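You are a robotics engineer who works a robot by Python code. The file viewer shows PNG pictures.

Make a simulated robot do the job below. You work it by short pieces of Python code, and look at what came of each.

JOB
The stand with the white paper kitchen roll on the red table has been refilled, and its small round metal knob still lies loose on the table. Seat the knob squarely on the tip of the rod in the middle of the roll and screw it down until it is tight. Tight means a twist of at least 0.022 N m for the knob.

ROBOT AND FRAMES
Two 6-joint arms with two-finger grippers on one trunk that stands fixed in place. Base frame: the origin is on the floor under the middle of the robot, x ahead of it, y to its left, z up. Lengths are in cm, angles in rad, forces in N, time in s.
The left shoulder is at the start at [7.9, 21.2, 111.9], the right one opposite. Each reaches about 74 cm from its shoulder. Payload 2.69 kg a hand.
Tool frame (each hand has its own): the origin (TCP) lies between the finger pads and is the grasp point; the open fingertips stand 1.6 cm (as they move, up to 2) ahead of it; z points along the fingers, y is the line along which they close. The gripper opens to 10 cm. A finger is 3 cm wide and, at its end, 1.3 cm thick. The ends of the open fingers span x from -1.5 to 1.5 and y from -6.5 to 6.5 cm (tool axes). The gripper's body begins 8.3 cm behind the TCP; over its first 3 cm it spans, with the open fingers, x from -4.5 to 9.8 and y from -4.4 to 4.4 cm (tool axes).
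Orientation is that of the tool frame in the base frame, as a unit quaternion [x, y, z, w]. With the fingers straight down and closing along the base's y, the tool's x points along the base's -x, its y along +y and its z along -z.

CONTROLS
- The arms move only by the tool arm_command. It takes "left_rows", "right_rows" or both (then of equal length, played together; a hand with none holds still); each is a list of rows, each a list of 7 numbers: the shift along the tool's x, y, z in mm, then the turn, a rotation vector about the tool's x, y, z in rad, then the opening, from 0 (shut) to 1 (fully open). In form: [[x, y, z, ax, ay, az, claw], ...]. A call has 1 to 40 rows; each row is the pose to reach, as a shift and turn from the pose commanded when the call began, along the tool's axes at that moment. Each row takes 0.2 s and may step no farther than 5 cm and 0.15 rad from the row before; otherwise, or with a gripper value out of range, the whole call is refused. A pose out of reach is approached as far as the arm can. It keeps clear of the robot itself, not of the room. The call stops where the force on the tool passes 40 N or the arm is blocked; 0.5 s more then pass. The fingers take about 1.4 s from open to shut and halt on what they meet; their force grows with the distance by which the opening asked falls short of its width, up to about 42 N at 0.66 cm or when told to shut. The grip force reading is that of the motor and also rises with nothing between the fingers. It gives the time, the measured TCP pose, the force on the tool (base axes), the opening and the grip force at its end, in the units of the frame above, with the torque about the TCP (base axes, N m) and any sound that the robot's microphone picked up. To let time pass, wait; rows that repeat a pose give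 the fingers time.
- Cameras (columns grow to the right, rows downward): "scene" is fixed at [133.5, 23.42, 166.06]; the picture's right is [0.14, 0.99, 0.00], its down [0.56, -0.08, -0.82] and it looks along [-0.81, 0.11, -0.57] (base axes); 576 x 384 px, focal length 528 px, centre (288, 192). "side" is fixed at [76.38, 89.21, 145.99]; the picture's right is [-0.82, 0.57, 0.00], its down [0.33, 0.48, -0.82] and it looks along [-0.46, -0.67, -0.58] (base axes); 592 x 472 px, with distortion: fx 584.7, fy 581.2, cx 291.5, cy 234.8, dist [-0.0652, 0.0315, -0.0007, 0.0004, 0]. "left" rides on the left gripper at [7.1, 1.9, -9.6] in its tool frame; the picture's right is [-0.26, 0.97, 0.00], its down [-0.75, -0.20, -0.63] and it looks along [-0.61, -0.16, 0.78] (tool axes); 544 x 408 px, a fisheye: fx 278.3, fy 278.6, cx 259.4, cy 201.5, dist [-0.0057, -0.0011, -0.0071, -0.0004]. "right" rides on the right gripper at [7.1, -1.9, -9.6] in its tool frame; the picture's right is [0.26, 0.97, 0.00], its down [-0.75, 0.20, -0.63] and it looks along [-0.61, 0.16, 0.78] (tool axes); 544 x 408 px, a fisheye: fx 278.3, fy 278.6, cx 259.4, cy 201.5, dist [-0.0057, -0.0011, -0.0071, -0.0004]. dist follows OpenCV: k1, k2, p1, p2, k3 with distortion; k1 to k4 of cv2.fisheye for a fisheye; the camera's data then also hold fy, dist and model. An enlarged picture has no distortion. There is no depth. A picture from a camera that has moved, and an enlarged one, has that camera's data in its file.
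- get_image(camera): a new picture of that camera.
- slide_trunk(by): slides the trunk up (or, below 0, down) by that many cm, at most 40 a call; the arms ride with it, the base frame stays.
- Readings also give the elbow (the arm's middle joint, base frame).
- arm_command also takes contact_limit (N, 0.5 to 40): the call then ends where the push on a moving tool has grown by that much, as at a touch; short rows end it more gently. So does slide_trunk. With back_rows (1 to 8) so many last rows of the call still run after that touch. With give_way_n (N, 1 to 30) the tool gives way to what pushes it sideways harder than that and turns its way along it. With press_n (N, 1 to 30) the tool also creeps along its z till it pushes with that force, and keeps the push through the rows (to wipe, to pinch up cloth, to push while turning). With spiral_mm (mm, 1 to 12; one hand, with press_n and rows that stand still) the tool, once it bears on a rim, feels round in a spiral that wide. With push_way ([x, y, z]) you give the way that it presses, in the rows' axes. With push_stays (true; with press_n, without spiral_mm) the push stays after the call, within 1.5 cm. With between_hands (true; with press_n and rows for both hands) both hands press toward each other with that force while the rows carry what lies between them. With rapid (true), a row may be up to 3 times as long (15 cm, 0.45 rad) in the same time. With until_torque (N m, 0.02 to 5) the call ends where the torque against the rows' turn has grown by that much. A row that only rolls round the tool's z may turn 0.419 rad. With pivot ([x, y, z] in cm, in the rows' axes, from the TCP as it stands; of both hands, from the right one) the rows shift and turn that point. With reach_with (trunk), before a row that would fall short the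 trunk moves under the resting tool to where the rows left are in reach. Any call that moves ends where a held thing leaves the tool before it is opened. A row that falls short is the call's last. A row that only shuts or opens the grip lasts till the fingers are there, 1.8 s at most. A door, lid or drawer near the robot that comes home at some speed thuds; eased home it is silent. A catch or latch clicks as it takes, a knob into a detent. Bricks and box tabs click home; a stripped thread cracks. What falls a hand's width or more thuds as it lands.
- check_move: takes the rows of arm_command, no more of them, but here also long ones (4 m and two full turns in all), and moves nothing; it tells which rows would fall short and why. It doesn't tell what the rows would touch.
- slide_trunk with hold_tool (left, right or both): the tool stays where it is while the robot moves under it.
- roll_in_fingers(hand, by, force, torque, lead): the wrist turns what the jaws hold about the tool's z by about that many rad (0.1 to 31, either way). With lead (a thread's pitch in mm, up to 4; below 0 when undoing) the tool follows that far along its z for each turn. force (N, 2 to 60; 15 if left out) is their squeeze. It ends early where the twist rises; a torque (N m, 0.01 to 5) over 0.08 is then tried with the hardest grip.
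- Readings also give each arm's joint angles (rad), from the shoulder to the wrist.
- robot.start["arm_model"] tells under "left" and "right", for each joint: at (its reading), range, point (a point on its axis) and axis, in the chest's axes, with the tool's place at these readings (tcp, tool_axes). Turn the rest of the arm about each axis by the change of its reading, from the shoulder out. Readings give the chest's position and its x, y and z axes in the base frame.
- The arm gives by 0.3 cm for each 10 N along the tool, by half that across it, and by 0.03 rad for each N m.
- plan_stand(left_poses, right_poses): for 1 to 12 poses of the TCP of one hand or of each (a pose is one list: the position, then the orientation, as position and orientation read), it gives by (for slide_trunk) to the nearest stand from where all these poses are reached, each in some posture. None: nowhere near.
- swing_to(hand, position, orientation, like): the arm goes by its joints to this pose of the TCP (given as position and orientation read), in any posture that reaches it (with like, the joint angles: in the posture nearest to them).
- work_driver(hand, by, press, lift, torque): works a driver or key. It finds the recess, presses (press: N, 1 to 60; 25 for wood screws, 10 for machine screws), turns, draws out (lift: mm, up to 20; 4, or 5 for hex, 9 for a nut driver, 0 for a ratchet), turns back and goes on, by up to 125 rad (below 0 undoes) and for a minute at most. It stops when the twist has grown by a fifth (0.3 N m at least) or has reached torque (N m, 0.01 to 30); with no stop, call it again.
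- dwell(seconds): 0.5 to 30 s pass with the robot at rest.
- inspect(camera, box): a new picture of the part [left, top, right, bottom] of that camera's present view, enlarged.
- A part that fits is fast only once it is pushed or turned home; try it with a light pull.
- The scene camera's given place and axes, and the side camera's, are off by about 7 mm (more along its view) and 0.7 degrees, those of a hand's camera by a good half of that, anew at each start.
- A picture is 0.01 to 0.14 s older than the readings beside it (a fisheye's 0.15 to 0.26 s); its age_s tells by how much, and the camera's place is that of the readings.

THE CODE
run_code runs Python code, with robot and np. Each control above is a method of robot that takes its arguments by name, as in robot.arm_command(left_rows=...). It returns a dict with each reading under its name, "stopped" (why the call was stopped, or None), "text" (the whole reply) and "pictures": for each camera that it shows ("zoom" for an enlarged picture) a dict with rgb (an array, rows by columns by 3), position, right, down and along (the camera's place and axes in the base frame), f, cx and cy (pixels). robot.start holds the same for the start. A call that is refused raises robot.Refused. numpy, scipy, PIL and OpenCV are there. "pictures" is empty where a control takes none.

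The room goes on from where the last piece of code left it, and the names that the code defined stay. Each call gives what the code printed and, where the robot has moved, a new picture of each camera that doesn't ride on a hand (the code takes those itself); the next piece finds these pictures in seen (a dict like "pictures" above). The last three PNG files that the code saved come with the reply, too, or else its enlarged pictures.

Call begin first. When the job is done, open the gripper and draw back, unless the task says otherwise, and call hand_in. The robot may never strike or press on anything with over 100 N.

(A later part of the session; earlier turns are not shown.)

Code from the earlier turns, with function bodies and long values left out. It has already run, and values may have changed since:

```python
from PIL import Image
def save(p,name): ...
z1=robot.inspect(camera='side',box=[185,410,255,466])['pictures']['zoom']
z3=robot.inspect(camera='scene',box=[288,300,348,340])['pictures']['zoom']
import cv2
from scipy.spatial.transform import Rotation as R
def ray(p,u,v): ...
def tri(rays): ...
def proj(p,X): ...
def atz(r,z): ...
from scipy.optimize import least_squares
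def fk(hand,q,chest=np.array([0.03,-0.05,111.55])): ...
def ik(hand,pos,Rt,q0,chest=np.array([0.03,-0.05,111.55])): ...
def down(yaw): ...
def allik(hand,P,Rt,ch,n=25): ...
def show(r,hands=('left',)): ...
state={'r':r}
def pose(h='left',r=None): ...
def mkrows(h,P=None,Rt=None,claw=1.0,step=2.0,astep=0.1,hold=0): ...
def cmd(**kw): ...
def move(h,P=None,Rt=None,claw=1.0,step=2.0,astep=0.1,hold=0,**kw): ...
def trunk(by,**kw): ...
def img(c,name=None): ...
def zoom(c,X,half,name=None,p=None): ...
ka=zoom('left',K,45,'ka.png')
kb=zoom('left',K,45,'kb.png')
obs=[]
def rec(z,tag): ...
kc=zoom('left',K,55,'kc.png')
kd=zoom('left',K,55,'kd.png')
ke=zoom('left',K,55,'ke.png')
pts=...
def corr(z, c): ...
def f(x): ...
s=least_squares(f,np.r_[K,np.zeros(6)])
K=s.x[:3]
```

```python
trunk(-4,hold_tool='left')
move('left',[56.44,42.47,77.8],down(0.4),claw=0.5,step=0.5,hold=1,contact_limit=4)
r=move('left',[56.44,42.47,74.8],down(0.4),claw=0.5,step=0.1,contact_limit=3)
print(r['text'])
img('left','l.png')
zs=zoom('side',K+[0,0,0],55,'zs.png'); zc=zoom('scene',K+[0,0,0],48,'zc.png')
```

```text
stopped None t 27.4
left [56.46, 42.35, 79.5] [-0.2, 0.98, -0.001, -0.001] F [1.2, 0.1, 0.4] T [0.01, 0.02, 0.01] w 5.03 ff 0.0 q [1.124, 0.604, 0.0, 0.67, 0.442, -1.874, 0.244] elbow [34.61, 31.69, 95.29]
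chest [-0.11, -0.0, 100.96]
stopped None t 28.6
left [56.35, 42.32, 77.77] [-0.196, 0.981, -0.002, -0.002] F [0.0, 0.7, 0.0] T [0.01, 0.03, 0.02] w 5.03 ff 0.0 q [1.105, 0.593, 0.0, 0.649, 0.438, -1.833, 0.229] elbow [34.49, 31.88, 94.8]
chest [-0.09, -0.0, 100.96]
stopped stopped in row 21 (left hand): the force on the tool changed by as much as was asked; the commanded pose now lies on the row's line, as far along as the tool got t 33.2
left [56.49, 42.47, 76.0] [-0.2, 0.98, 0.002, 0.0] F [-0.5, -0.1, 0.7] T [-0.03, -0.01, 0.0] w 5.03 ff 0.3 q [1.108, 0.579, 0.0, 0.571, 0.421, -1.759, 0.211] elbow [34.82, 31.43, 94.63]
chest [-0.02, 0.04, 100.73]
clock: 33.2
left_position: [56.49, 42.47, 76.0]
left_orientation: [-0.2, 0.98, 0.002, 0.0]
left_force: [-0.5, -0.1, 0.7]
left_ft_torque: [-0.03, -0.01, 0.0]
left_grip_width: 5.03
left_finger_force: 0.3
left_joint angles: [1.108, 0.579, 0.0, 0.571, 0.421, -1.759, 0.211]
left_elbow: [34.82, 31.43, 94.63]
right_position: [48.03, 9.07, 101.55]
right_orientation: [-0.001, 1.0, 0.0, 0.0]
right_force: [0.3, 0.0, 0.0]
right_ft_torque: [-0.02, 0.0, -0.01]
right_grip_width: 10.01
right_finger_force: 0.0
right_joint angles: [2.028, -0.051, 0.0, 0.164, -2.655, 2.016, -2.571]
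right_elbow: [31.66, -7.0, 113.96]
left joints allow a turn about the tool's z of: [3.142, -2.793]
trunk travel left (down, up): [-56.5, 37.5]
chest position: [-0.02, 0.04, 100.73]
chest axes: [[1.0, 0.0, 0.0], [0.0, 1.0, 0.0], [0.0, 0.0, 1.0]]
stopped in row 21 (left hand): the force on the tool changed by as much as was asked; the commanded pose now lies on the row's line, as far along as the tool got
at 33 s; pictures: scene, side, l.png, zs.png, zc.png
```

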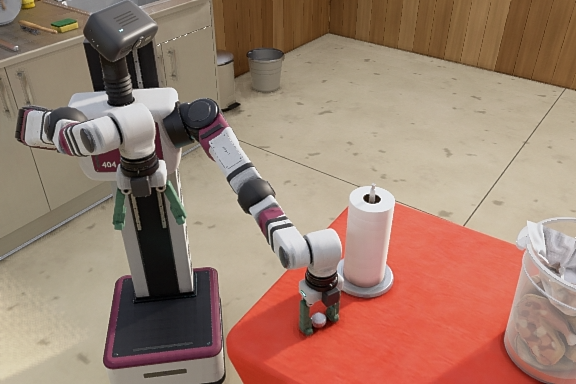

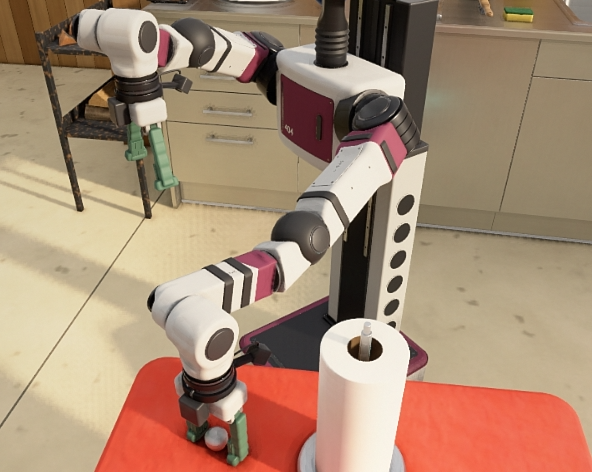

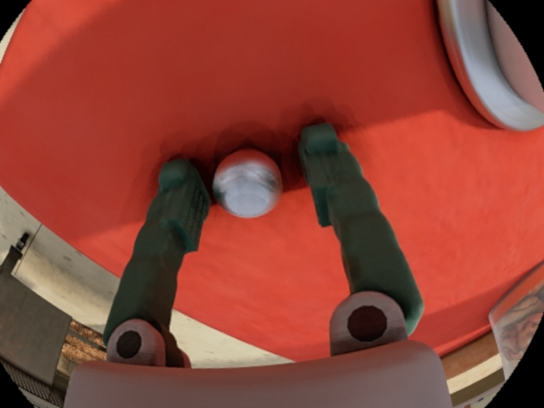

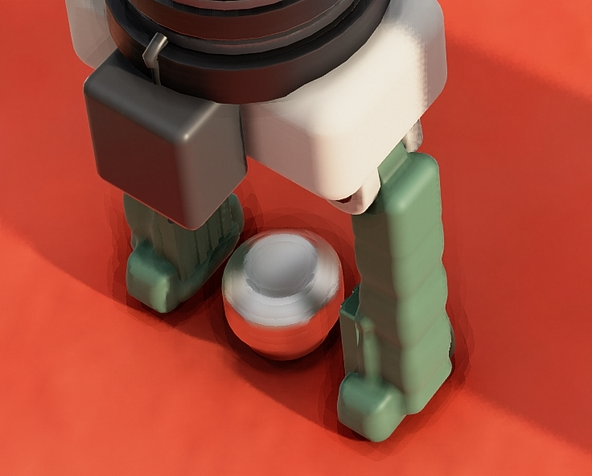

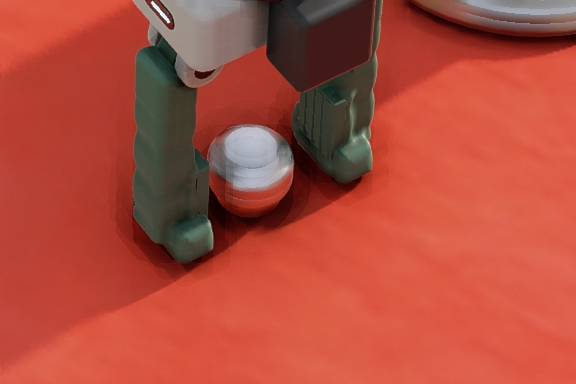

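```python
move('left',[56.45,42.47,76.25],down(0.4),claw=0.5,step=0.2,hold=1)
r=cmd(left_rows=[[0,0,0,0,0,0,c] for c in (0.46,0.42,0.38,0.35,0.32,0.29,0.27,0.27,0.27,0.27)]); show(r)
GZ=r['left_position'][2]
g0=zoom('left',K+[0,0,-1],60,'g0.png')
r=cmd(left_rows=[[0,0,-z,0,0,0,0.27] for z in (3,8,15,25,35,45,50)]); show(r)
p,Rm=pose()
g1=zoom('left',p+[0,0,-0.8],60,'g1.png')
zc=zoom('scene',p+[0,0,-0.8],48,'zc.png')
```

```text
stopped None t 33.9
left [56.39, 42.62, 76.15] [-0.2, 0.98, 0.002, 0.0] F [-0.1, 0.4, -0.4] T [-0.03, 0.03, 0.0] w 5.03 ff 0.1 q [1.096, 0.581, 0.0, 0.604, 0.424, -1.778, 0.222] elbow [34.59, 31.81, 94.28]
chest [-0.01, 0.05, 100.74]
stopped None t 36.9
left [56.4, 42.58, 76.39] [-0.2, 0.98, 0.001, -0.001] F [0.3, 0.1, 0.1] T [0.0, 0.02, 0.01] w 3.08 ff 21.8 q [1.093, 0.583, 0.0, 0.613, 0.428, -1.785, 0.222] elbow [34.49, 31.53, 94.25]
chest [-0.01, 0.05, 100.73]
stopped None t 38.8
left [56.38, 42.63, 81.14] [-0.2, 0.98, 0.001, 0.0] F [0.5, -0.2, -0.7] T [0.02, -0.03, 0.0] w 3.08 ff 22.0 q [1.155, 0.62, 0.0, 0.67, 0.44, -1.909, 0.236] elbow [34.63, 31.99, 96.23]
chest [0.0, 0.06, 100.73]
at 39 s; pictures: scene, side, g0.png, g1.png, zc.png
```

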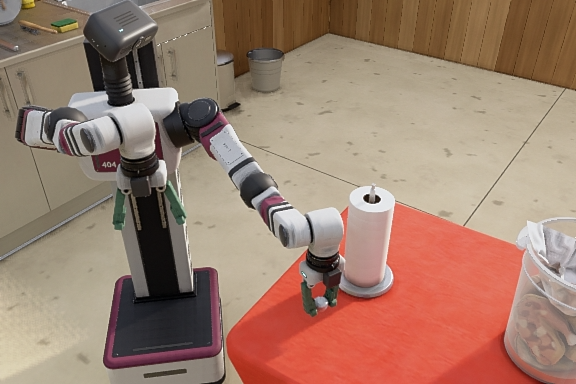

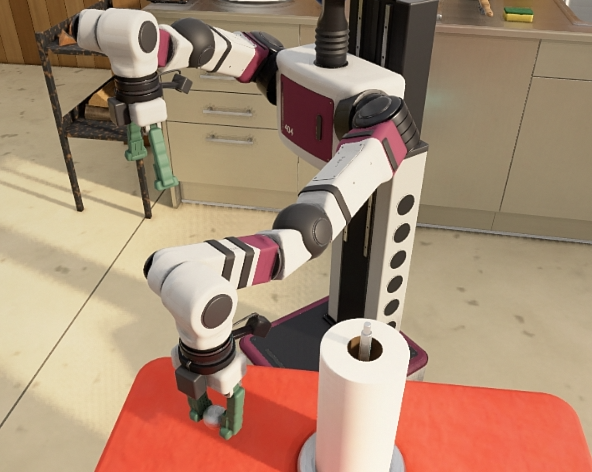

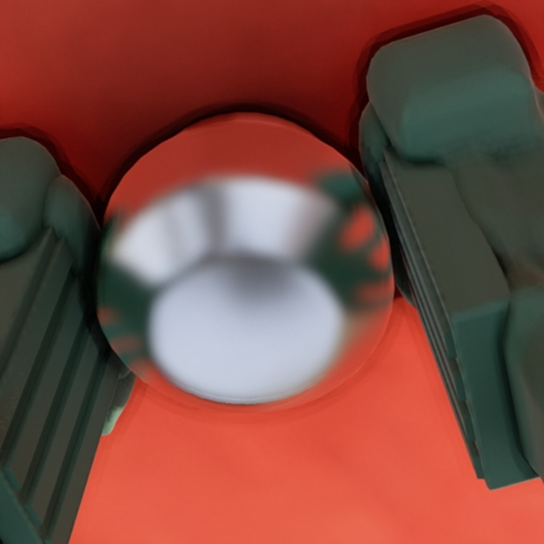

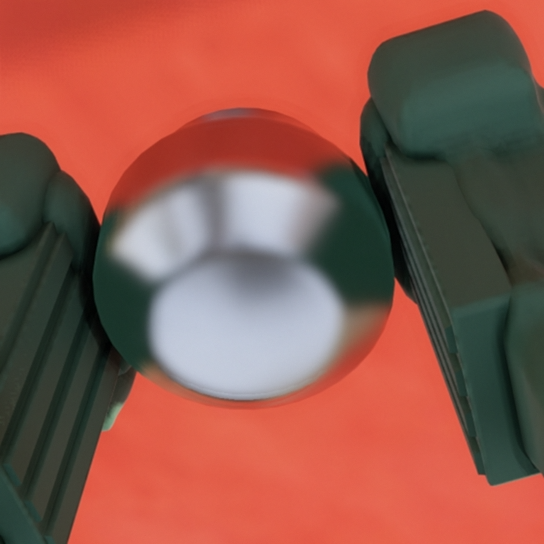

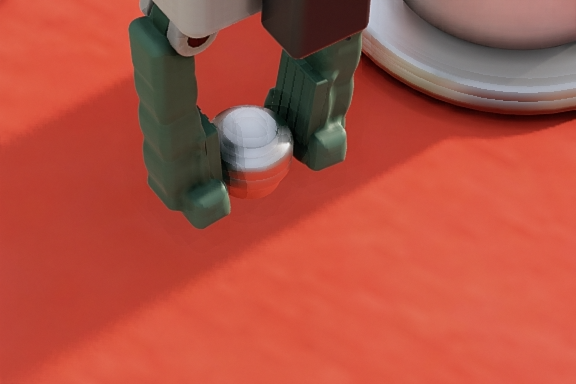

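```python
trunk(30)
C=0.27
rows=mkrows('left',[48,50,109],down(0.4),C)
print(robot.check_move(left_rows=rows)['text'])
ch=np.array(state['r']['chest position'])
for dz in (0,3,6):
  for P in ([48,50,109],[42.9,56.1,109],[42.9,56.1,107],[42.9,56.1,103]):
    print(dz,P,ik('left',np.array(P),down(0.4),state['r']['left_joint angles'],ch+[0,0,dz]))
```

```text
stopped None t 42.7
left [56.39, 42.77, 111.06] [-0.2, 0.98, 0.001, 0.0] F [-0.1, 0.2, -0.6] T [0.04, -0.01, 0.0] w 3.08 ff 21.9 q [1.152, 0.62, 0.0, 0.67, 0.44, -1.904, 0.234] elbow [34.65, 32.19, 126.22]
chest [-0.06, -0.07, 130.74]
left hand would fall short: row 3, 4, 5, 6 (row 3: joint 5 at its end (1 is at the shoulder); short by 1.0 cm and 0.0 rad; the last pose is in reach with the trunk moved by 5.0 cm; with reach_with the robot looks for a place from which the rows are in reach)
0 [48, 50, 109] (array([ 0.747,  0.878,  0.   ,  1.177,  0.783, -2.007,  0.309]), np.float64(0.5016935770587635))
0 [42.9, 56.1, 109] (array([ 0.604,  1.066,  0.   ,  1.199,  0.957, -1.954,  0.24 ]), np.float64(1.3671915697153178e-14))
0 [42.9, 56.1, 107] (array([ 0.578,  1.038,  0.   ,  1.182,  0.933, -1.911,  0.226]), np.float64(1.663763491199164e-14))
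0 [42.9, 56.1, 103] (array([ 0.544,  0.976,  0.   ,  1.122,  0.873, -1.822,  0.185]), np.float64(6.005294029534636e-14))
3 [48, 50, 109] (array([ 0.713,  0.838,  0.   ,  1.154,  0.741, -1.962,  0.292]), np.float64(4.2238496458465345e-14))
3 [42.9, 56.1, 109] (array([ 0.567,  1.023,  0.   ,  1.171,  0.919, -1.89 ,  0.217]), np.float64(2.5770530154172053e-14))
3 [42.9, 56.1, 107] (array([ 0.55 ,  0.992,  0.   ,  1.141,  0.889, -1.845,  0.196]), np.float64(5.656354374101095e-14))
3 [42.9, 56.1, 103] (array([ 0.534,  0.926,  0.   ,  1.051,  0.823, -1.749,  0.144]), np.float64(4.125263704979369e-11))
6 [48, 50, 109] (array([ 0.684,  0.8  ,  0.   ,  1.104,  0.702, -1.886,  0.263]), np.float64(2.3863012642815605e-14))
6 [42.9, 56.1, 109] (array([ 0.544,  0.976,  0.   ,  1.122,  0.873, -1.822,  0.185]), np.float64(6.005294029534636e-14))
6 [42.9, 56.1, 107] (array([ 0.536,  0.943,  0.   ,  1.078,  0.84 , -1.775,  0.158]), np.float64(1.4484363897412775e-14))
6 [42.9, 56.1, 103] (array([ 0.541,  0.875,  0.   ,  0.952,  0.771, -1.666,  0.093]), np.float64(9.167705528600452e-12))
at 43 s; pictures: scene, side
```

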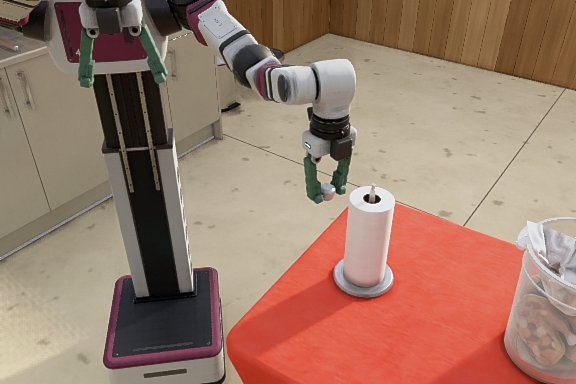

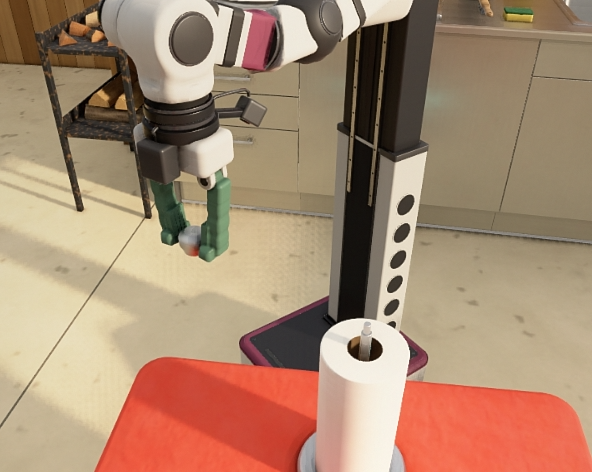

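```python
trunk(5)
move('left',[56.4,42.7,109],down(0.4),C)
T=np.array([42.9,56.1,101.1])
move('left',[42.9,56.1,108],down(0.4),C,hold=1)
img('left','l.png')
ta=zoom('left',T,45,'ta.png')
zs=zoom('side',T+[0,0,3],70,'zs.png')
```

```text
stopped None t 43.9
left [56.45, 42.78, 116.01] [-0.2, 0.98, 0.001, 0.0] F [-0.6, -0.1, -1.2] T [0.0, 0.02, 0.01] w 3.08 ff 21.9 q [1.148, 0.621, 0.0, 0.679, 0.442, -1.909, 0.236] elbow [34.94, 32.28, 131.06]
chest [0.14, 0.08, 135.74]
stopped None t 45.4
left [56.17, 42.78, 109.06] [-0.199, 0.98, -0.002, 0.002] F [-0.1, 1.3, -0.3] T [0.03, 0.02, 0.01] w 3.08 ff 21.4 q [1.056, 0.574, 0.0, 0.609, 0.435, -1.738, 0.218] elbow [34.03, 31.76, 128.19]
chest [-0.05, 0.12, 135.76]
stopped None t 47.9
left [43.17, 55.86, 108.21] [-0.198, 0.98, 0.0, -0.001] F [-0.5, -0.2, 0.2] T [-0.01, -0.01, -0.02] w 3.08 ff 21.8 q [0.552, 0.972, 0.0, 1.131, 0.869, -1.838, 0.195] elbow [22.35, 43.64, 124.64]
chest [-0.06, 0.14, 135.76]
at 48 s; pictures: scene, side, l.png, ta.png, zs.png
```

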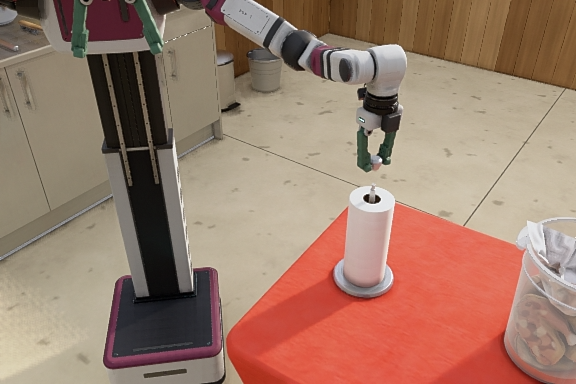

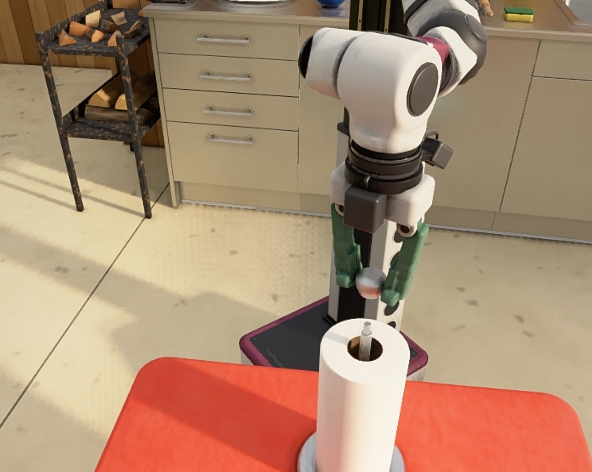

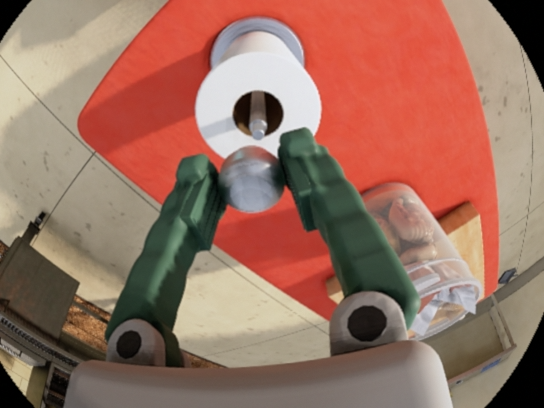

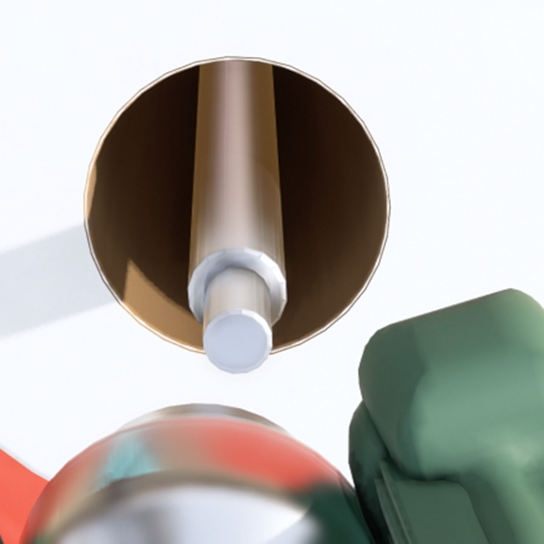

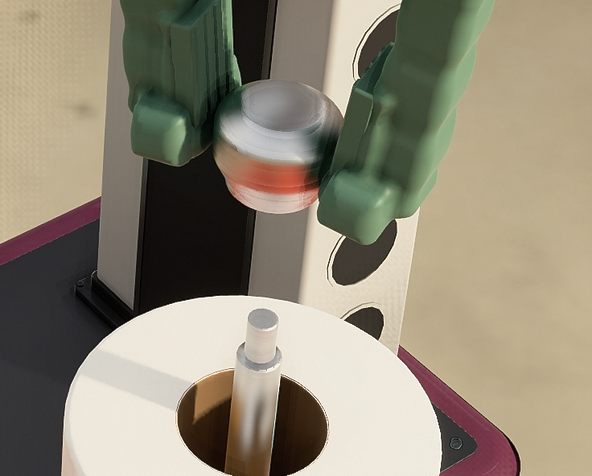

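```python
def full(z): print({a:b for a,b in z.items() if a!='rgb'})
zs_a=zs; pa=pose()
move('left',[42.9,56.1,108.2],down(2.4),C,astep=0.14,hold=2)
tb=zoom('left',T,45,'tb.png'); pb=pose(); zs_b=zoom('side',T+[0,0,3],70); zc_b=zoom('scene',T+[0,0,3],48)
move('left',[42.9,56.1,108.2],down(-1.7),C,astep=0.14,hold=2) if False else None
move('left',[42.9,56.1,108.2],down(0.4),C,astep=0.14)
move('left',[42.9,56.1,108.2],down(-1.0),C,astep=0.14,hold=2)
tc=zoom('left',T,45,'tc.png'); pc=pose(); zs_c=zoom('side',T+[0,0,3],70); zc_c=zoom('scene',T+[0,0,3],48)
move('left',[42.9,56.1,108.2],down(-2.3),C,astep=0.14,hold=2)
td=zoom('left',T,45,'td.png'); pd=pose(); zs_d=zoom('side',T+[0,0,3],70); zc_d=zoom('scene',T+[0,0,3],48)
```

```text
stopped None t 51.3
left [42.91, 56.21, 108.11] [0.931, -0.364, -0.002, 0.002] F [0.4, 0.2, -0.5] T [-0.01, 0.0, -0.02] w 3.08 ff 21.4 q [0.546, 0.979, 0.0, 1.122, 0.878, -1.831, 2.18] elbow [22.03, 43.73, 124.49]
chest [0.11, -0.04, 135.8]
stopped None t 54.7
left [42.95, 56.09, 108.28] [-0.197, 0.98, 0.002, 0.002] F [-0.2, -0.7, 0.2] T [-0.01, 0.02, 0.0] w 3.08 ff 21.9 q [0.527, 0.988, 0.0, 1.157, 0.89, -1.827, 0.204] elbow [21.49, 44.01, 124.31]
chest [0.11, -0.03, 135.8]
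stopped None t 57.4
left [42.79, 56.14, 108.24] [0.476, 0.879, -0.003, 0.0] F [0.7, -1.0, -0.2] T [-0.03, 0.02, 0.03] w 3.08 ff 21.0 q [0.536, 0.984, 0.0, 1.14, 0.892, -1.831, -1.199] elbow [21.47, 43.71, 124.16]
chest [0.1, -0.04, 135.8]
stopped None t 59.9
left [42.81, 56.1, 108.09] [0.913, 0.408, 0.002, 0.001] F [-0.1, 1.0, 0.0] T [0.02, -0.01, 0.05] w 3.08 ff 21.0 q [0.531, 0.983, 0.0, 1.147, 0.888, -1.824, -2.503] elbow [21.42, 43.88, 124.33]
chest [0.09, -0.03, 135.8]
at 60 s; pictures: scene, side, tb.png, tc.png, td.png
```

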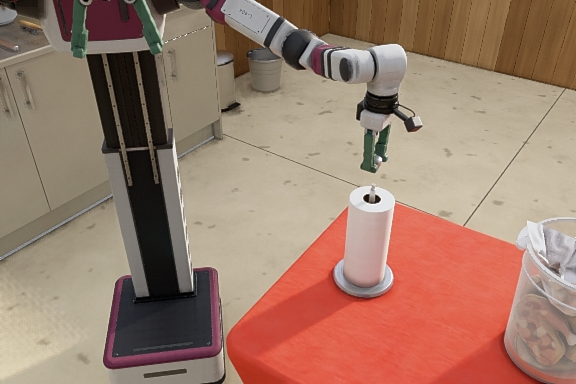

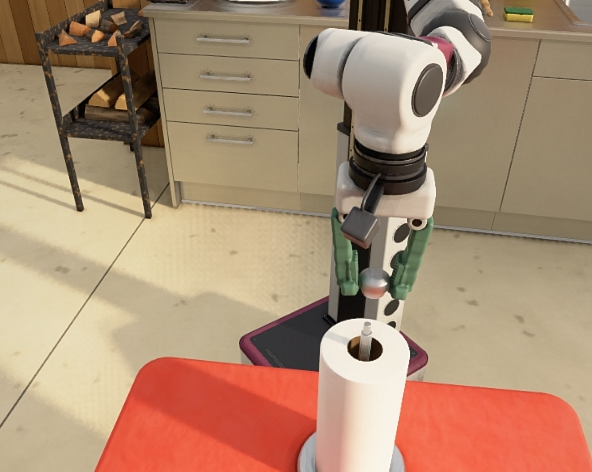

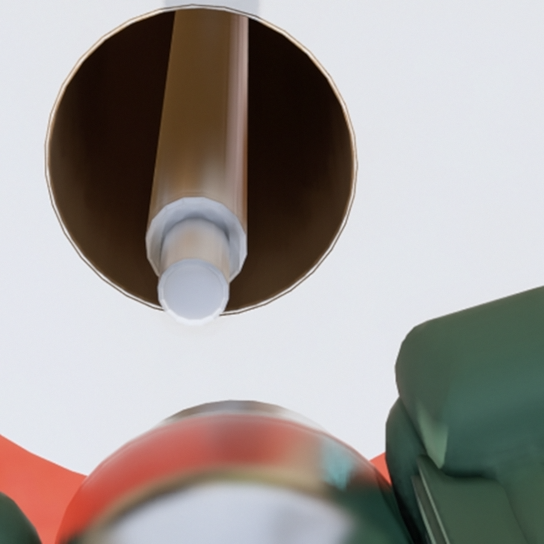

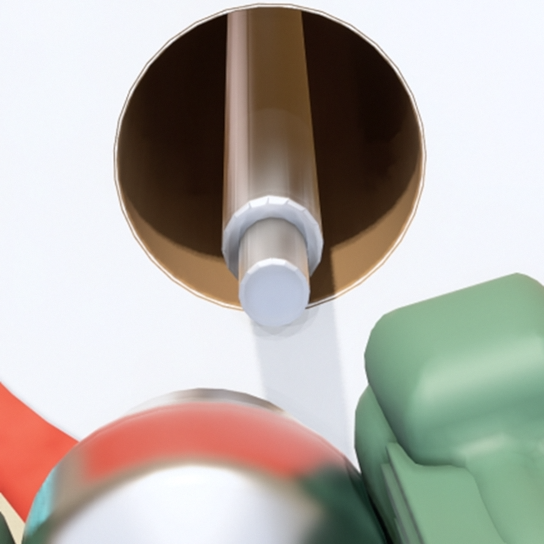

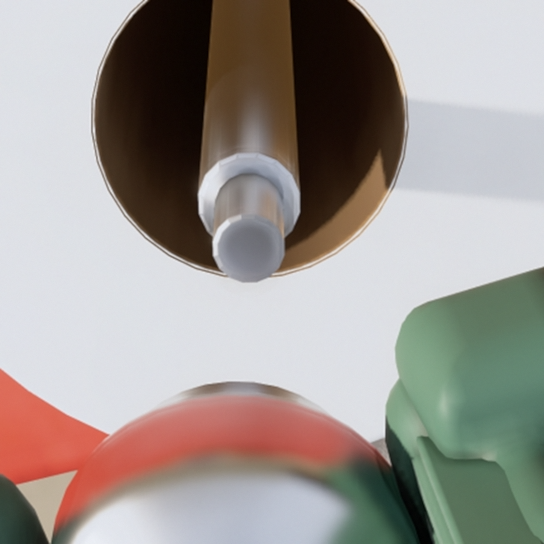

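```python
tp=[(ta,(237.5,343)),(tb,(193,292)),(tc,(274,294)),(td,(248,249))]
def f(x):
    res=[]
    for z,uv,_ in pts: res+=list((proj(corr(z,x[6:]),x[:3])-uv)/5)
    for z,uv in tp: res+=list((proj(corr(z,x[6:]),x[3:6])-uv)/2)
    return np.r_[res,x[6:9]/0.25,x[9:12]/0.005]
s=least_squares(f,np.r_[K,T,np.zeros(6)]); print(s.x,s.fun)
print(np.sqrt(np.diag(np.linalg.inv(s.jac.T@s.jac))))
CL=s.x[6:]; T=s.x[3:6]; K=s.x[:3]
def montage(ims,name,cols=2):
    h=max(i.shape[0] for i in ims); w=max(i.shape[1] for i in ims); rows=(len(ims)+cols-1)//cols
    M=np.zeros((h*rows,w*cols,3),np.uint8)
    for k,i in enumerate(ims): M[(k//cols)*h:(k//cols)*h+i.shape[0],(k%cols)*w:(k%cols)*w+i.shape[1]]=i
    Image.fromarray(M).save(name)
montage([z['rgb'] for z in (zs_a,zs_b,zs_c,zs_d)],'m1.png')
montage([z['rgb'] for z in (zc_b,zc_c,zc_d)],'m2.png')
```

```text
[ 56.453  42.492  75.901  43.392  56.262 100.868   0.308  -0.211  -0.213  -0.      0.006   0.004] [ 0.647  0.212  0.625  0.804  0.311 -0.355 -0.619 -0.877  0.597  0.732  1.869 -1.985 -2.381 -2.135  1.422  1.244 -1.136  2.632  1.234 -0.844 -0.854 -0.083
  1.237  0.756]
[0.039 0.046 0.402 0.015 0.012 0.397 0.069 0.209 0.224 0.004 0.004 0.004]
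at 60 s; pictures: m1.png, m2.png
```

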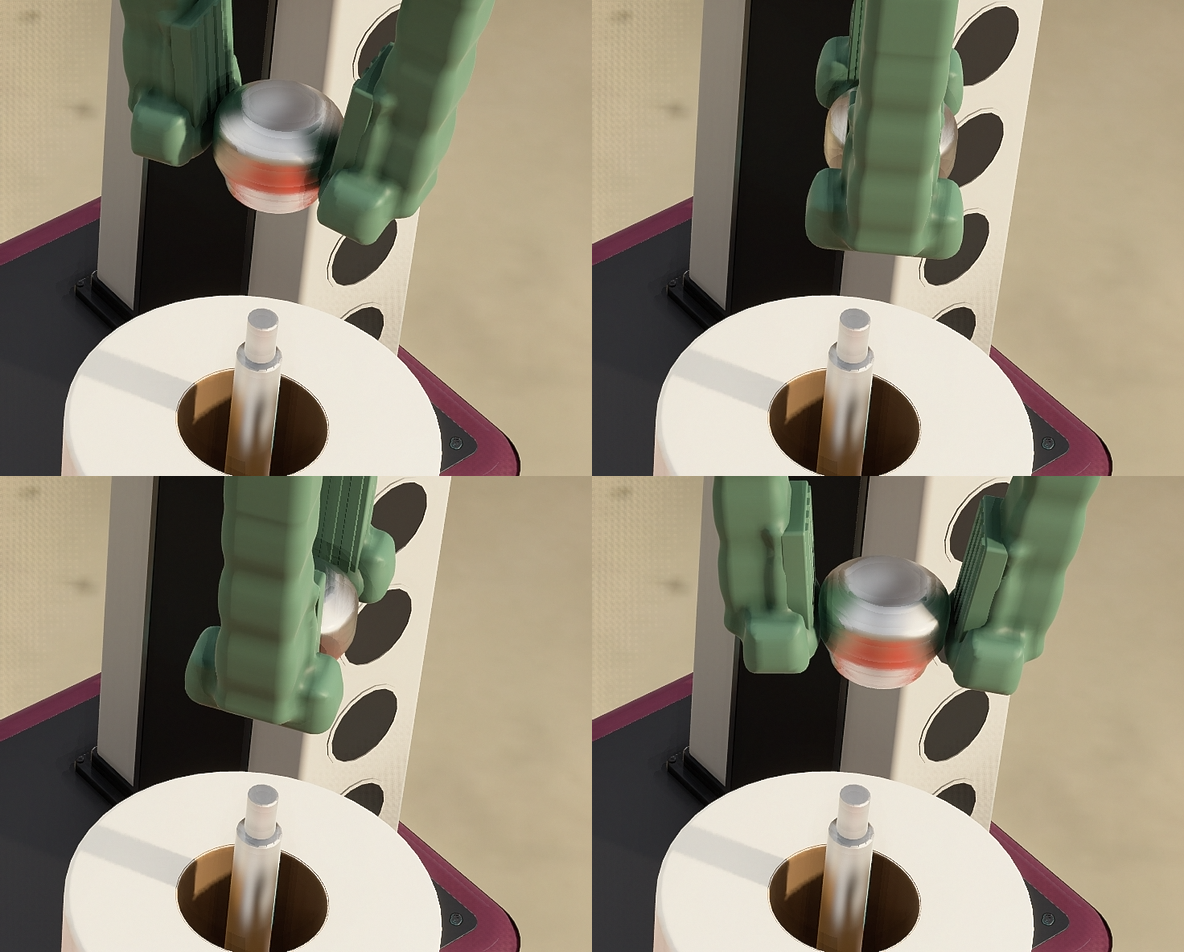

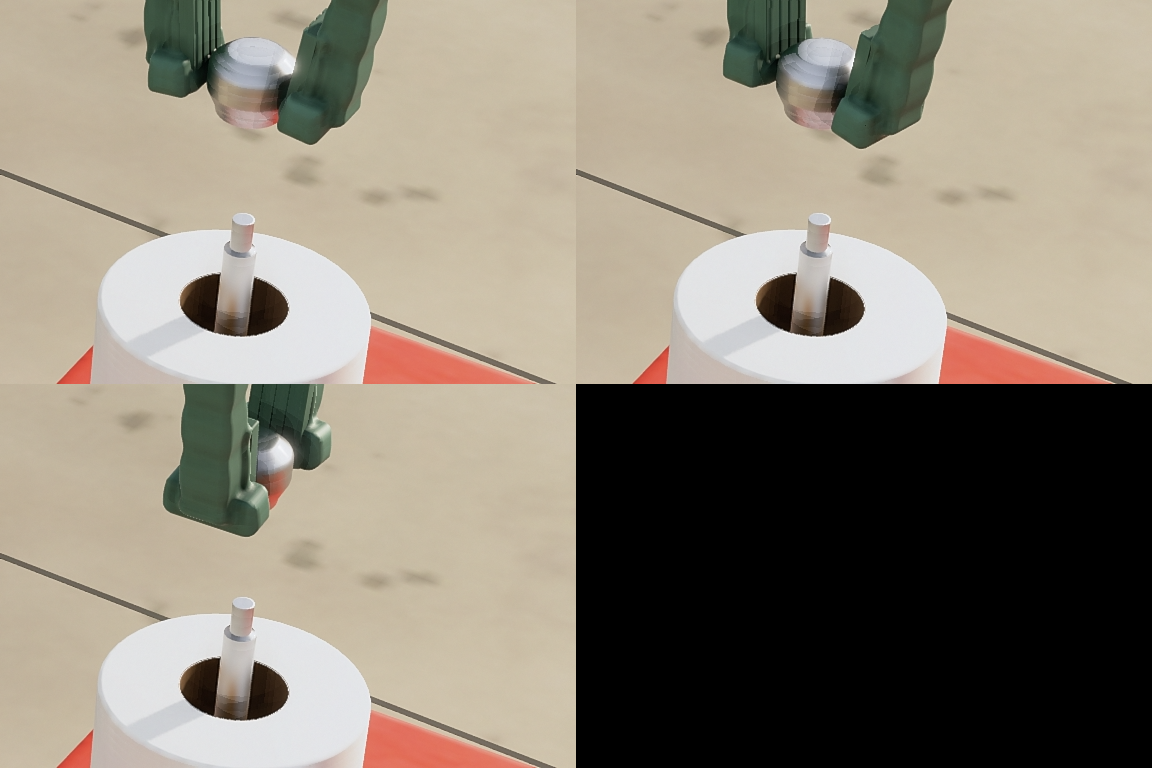

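```python
def g(x):
    o=x[:3]; Tt=np.array([x[3],x[4],x[5]]); cs=np.r_[0,0,0,x[6:8],0]; cc=np.r_[0,0,0,x[8:10],0]
    res=[]
    for z,ps,uv,c in [(zs_a,pa,(281,106),cs),(zs_d,pd,(295,106),cs),(zc_b,pb,(254,50),cc),(zc_c,pc,(250,50),cc)]:
        res+=list(proj(corr(z,c),ps[0]+ps[1]@o)-uv)
    res+=list(proj(corr(zs_a,cs),Tt)-(263,318))+list(proj(corr(zc_b,cc),Tt)-(243,218))
    return np.r_[res,(o[2]+0.2)/0.1]
s2=least_squares(g,np.r_[0,0,-0.2,T,0,0,0,0]); print(s2.x,s2.fun)
CS=np.r_[0,0,0,s2.x[6:8],0]; CC=np.r_[0,0,0,s2.x[8:10],0]
move('left',[43.39,56.26,108.2],down(-0.8),C,astep=0.14)
move('left',[43.39,56.26,108.2],down(0.5),C,astep=0.14)
move('left',[43.39,56.26,104.8],down(0.5),C,step=0.5,hold=2,contact_limit=4)
zs=zoom('side',T+[0,0,1.5],49,'zs.png'); zc=zoom('scene',T+[0,0,1.5],40,'zc.png'); zl=zoom('left',T+[0,0,1.5],60,'zl.png')
```

```text
[ -0.09    0.057  -0.173  43.456  56.326 101.717   0.      0.005  -0.012   0.015] [-0.126  0.299  0.475 -1.342 -0.347  1.543  0.99  -0.147 -0.361  1.027 -0.631 -1.396  0.271]
stopped None t 62.6
left [43.3, 56.13, 108.28] [0.39, 0.921, 0.0, -0.002] F [-0.1, -0.6, -1.3] T [-0.03, 0.0, -0.02] w 3.08 ff 22.0 q [0.569, 0.967, 0.0, 1.094, 0.852, -1.826, -1.031] elbow [22.62, 43.27, 124.51]
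chest [0.09, -0.04, 135.8]
stopped None t 64.9
left [43.66, 56.41, 108.1] [-0.247, 0.969, -0.001, 0.002] F [-0.3, 0.7, -0.8] T [-0.01, -0.01, 0.03] w 3.08 ff 21.8 q [0.581, 0.963, 0.0, 1.072, 0.846, -1.815, 0.257] elbow [22.74, 43.18, 124.66]
chest [0.1, -0.03, 135.8]
stopped None t 67.0
left [43.38, 56.2, 104.72] [-0.25, 0.968, 0.0, -0.002] F [-0.6, 0.0, -1.2] T [-0.01, 0.01, -0.03] w 3.08 ff 21.6 q [0.56, 0.911, 0.0, 1.009, 0.798, -1.742, 0.229] elbow [22.73, 42.37, 123.32]
chest [0.06, -0.03, 135.8]
at 67 s; pictures: scene, side, zs.png, zc.png, zl.png
```

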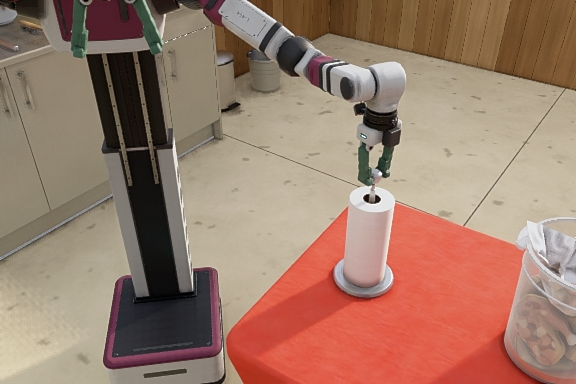

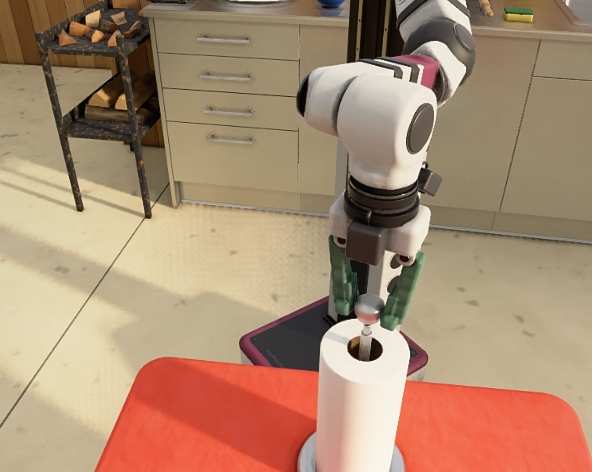

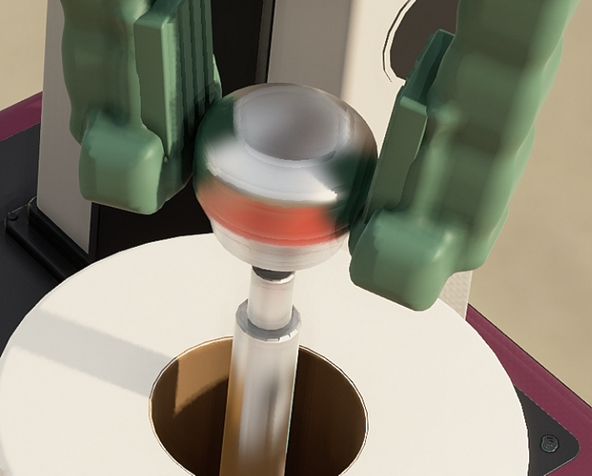

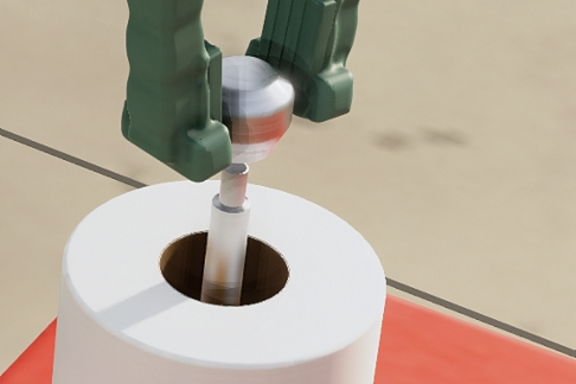

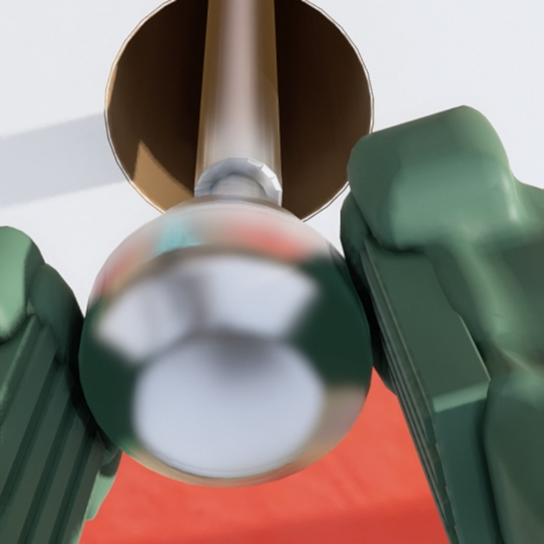

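```python
T2=s2.x[3:6]
def overlay(z,c,Tt,zs_list=(),sc=2):
    im=cv2.resize(z['rgb'].copy(),None,fx=sc,fy=sc,interpolation=cv2.INTER_CUBIC); zc_=corr(z,c)
    P=lambda X: tuple(int(round(v)) for v in (proj(zc_,X)+0.0)*sc)
    cv2.line(im,P(Tt+[0,0,-6]),P(Tt+[0,0,5]),(0,0,255),1,cv2.LINE_AA)
    for zz,rr in zs_list:
        pl=np.array([P([Tt[0]+rr*np.cos(a),Tt[1]+rr*np.sin(a),zz]) for a in np.linspace(0,2*np.pi,40)],np.int32)
        for q in pl: cv2.circle(im,tuple(int(v) for v in q),1,(0,255,255),-1)
    return im
zt=104.72+0.173
L=[(T2[2],0.4),(zt,0.9),(zt-1.1,1.6),(zt-2.55,1.1)]
Image.fromarray(overlay(zs,CS,T2,L)).save('o1.png')
Image.fromarray(overlay(zc,CC,T2,L)).save('o2.png')
```

```text
at 67 s; pictures: o1.png, o2.png
```

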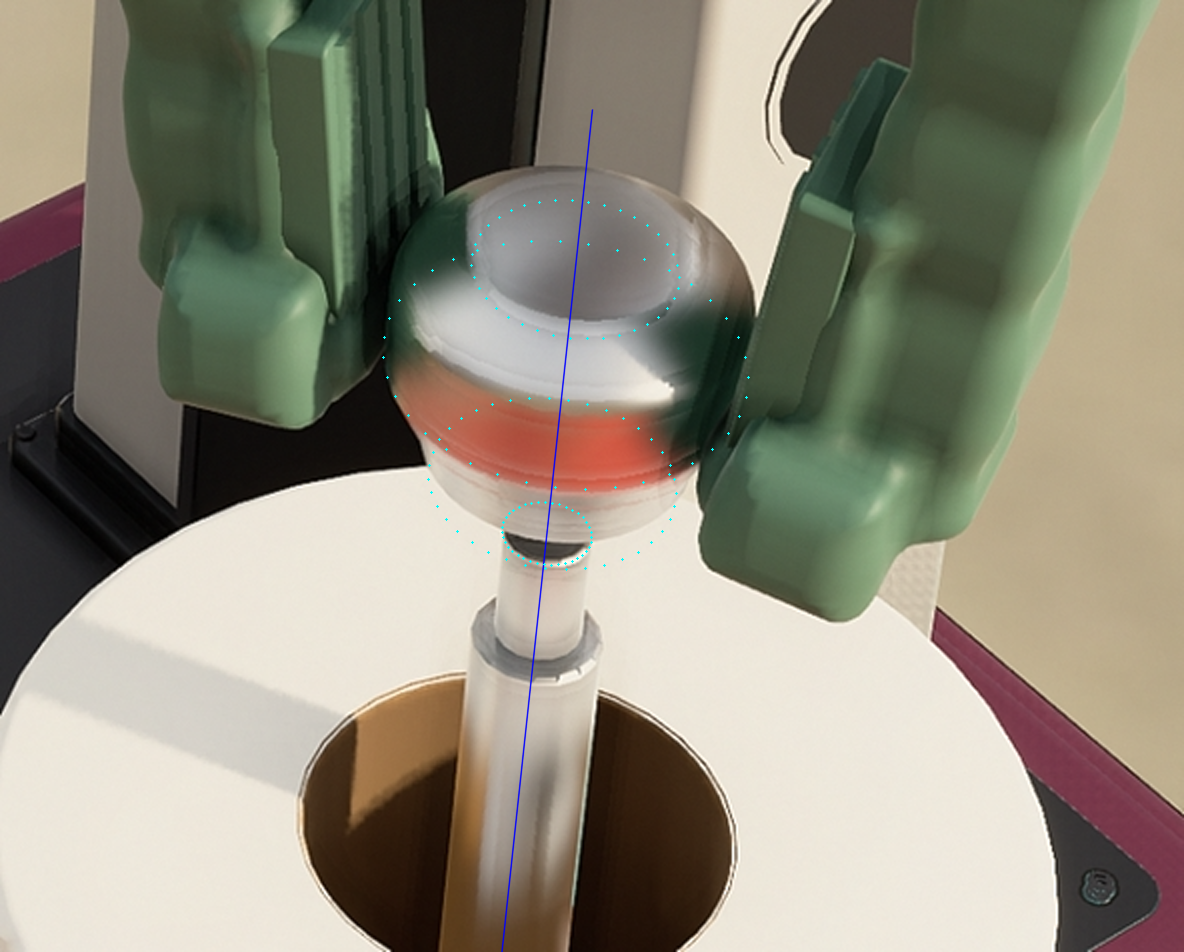

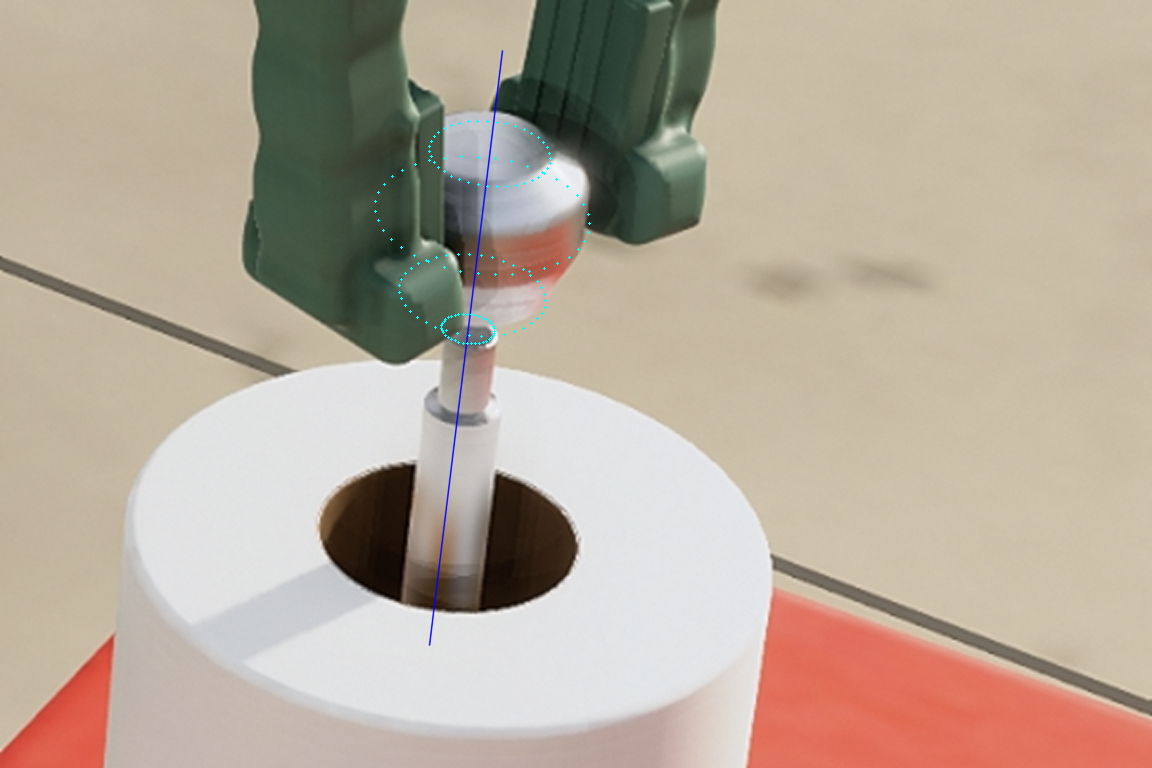

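```python
rows=[[0,0,0.5*i,0,0,0,C] for i in range(1,41)]
r=cmd(left_rows=rows,contact_limit=3); print(r['text'])
zs=zoom('side',T+[0,0,1.5],49,'zs.png'); zc=zoom('scene',T+[0,0,1.5],40,'zc.png'); zl=zoom('left',T+[0,0,1.5],60,'zl.png')
```

```text
clock: 71.7
left_position: [43.21, 56.24, 103.82]
left_orientation: [-0.25, 0.968, 0.0, -0.001]
left_force: [-0.3, -0.3, 0.2]
left_ft_torque: [0.01, -0.02, 0.01]
left_grip_width: 3.08
left_finger_force: 21.6
left_joint angles: [0.56, 0.897, 0.0, 0.981, 0.782, -1.719, 0.213]
left_elbow: [23.1, 42.03, 123.0]
right_position: [48.17, 9.04, 136.71]
right_orientation: [-0.001, 1.0, 0.0, 0.0]
right_force: [-0.7, 0.6, -1.1]
right_ft_torque: [-0.02, 0.0, 0.01]
right_grip_width: 10.01
right_finger_force: 0.1
right_joint angles: [2.026, -0.051, 0.0, 0.166, -2.655, 2.016, -2.571]
right_elbow: [31.57, -6.8, 149.09]
left joints allow a turn about the tool's z of: [3.142, -2.793]
trunk travel left (down, up): [-91.6, 2.4]
chest position: [0.08, -0.07, 135.8]
chest axes: [[1.0, 0.0, 0.0], [0.0, 1.0, -0.0001], [0.0, 0.0001, 1.0]]
stopped in row 21 (left hand): the force on the tool changed by as much as was asked; the commanded pose now lies on the row's line, as far along as the tool got
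at 72 s; pictures: scene, side, zs.png, zc.png, zl.png
```

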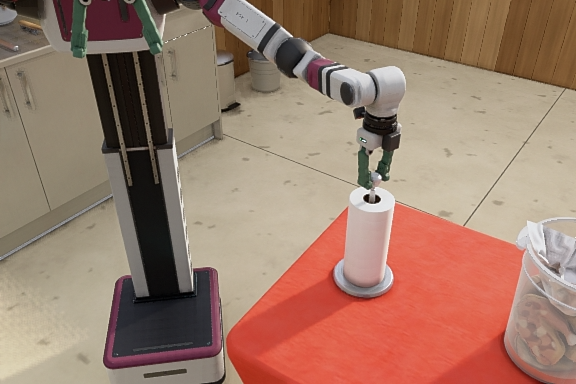

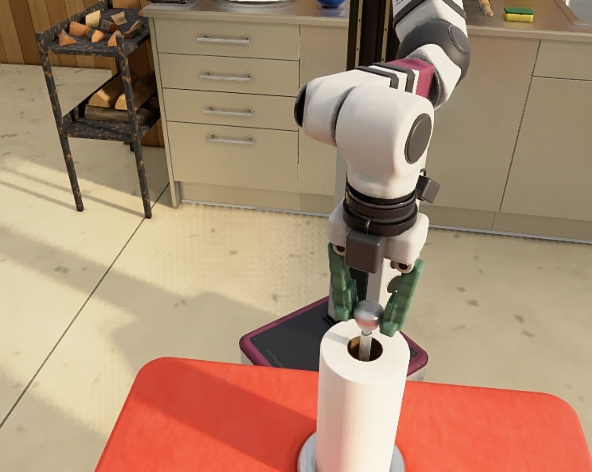

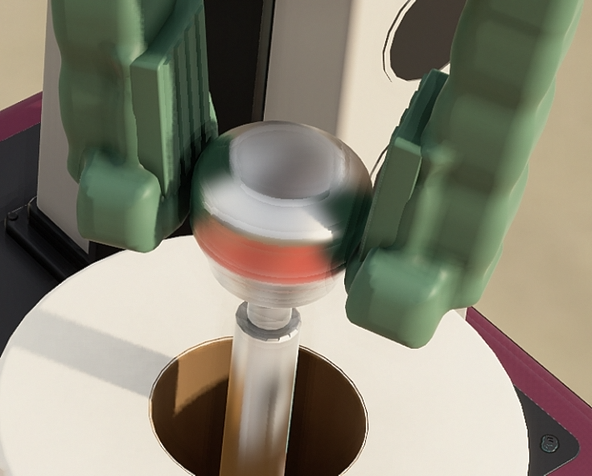

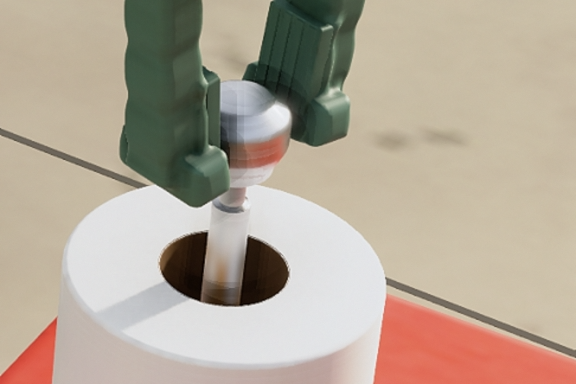

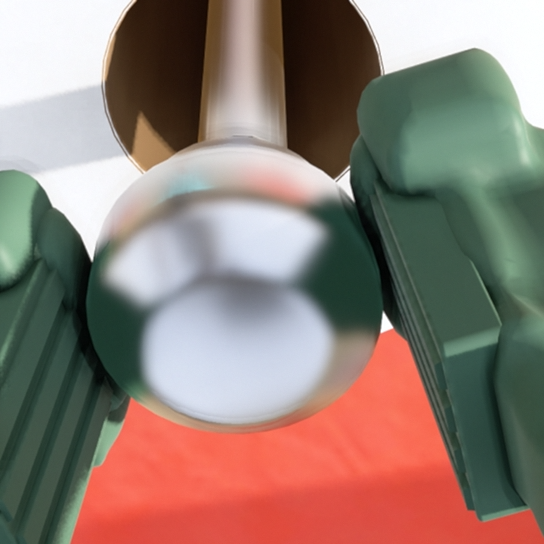

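```python
r=cmd(left_rows=[[0,0,-z,0,0,0,C] for z in (2,5,8,11,14,14)]); show(r,('left','right'))
ch=np.array(r['chest position'])
camoff=np.array([7.1,-1.9,-9.6]); camax=np.array([-0.61,0.16,0.78])
cands=[]
qr=r['right_joint angles']
for D in (24,28,32):
  for az in (1.15,1.35):
    dirv=np.array([np.cos(az),np.sin(az),0]); cam=np.array([43.4,56.3,101.3])-D*dirv
    for pitch in (0,0.3,0.6):
      zt_=dirv*np.cos(pitch)+np.array([0,0,-np.sin(pitch)])
      for name,xv in (('down',[0,0,-1.]),('side',np.cross(zt_,[0,0,1.])),('side2',-np.cross(zt_,[0,0,1.]))):
        xv=np.array(xv,float); xv=xv-zt_*(xv@zt_); xv/=np.linalg.norm(xv)
        Rt=np.array([xv,np.cross(zt_,xv),zt_]).T
        P=cam-Rt@camoff
        ang=np.degrees(np.arccos((Rt@camax)@dirv))
        sols=allik('right',P,Rt,ch,4)
        for q in sols:
            cands.append((D,az,pitch,name,P,Rt,q)); print(len(cands)-1,D,az,pitch,name,P,round(ang),q)
```

```text
stopped None t 73.0
left [43.31, 56.05, 105.37] [-0.25, 0.968, 0.001, -0.002] F [1.5, 0.4, -0.7] T [-0.01, -0.02, 0.01] w 3.08 ff 21.2 q [0.557, 0.92, 0.0, 1.033, 0.806, -1.759, 0.241] elbow [22.85, 42.45, 123.74]
right [48.19, 9.06, 136.7] [-0.001, 1.0, 0.0, 0.0] F [-0.3, 0.3, -0.7] T [0.0, 0.0, 0.02] w 10.01 ff 0.0 q [2.026, -0.051, 0.0, 0.166, -2.655, 2.016, -2.571] elbow [31.57, -6.8, 149.09]
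chest [0.1, -0.05, 135.8]
at 73 s; pictures: scene, side
```

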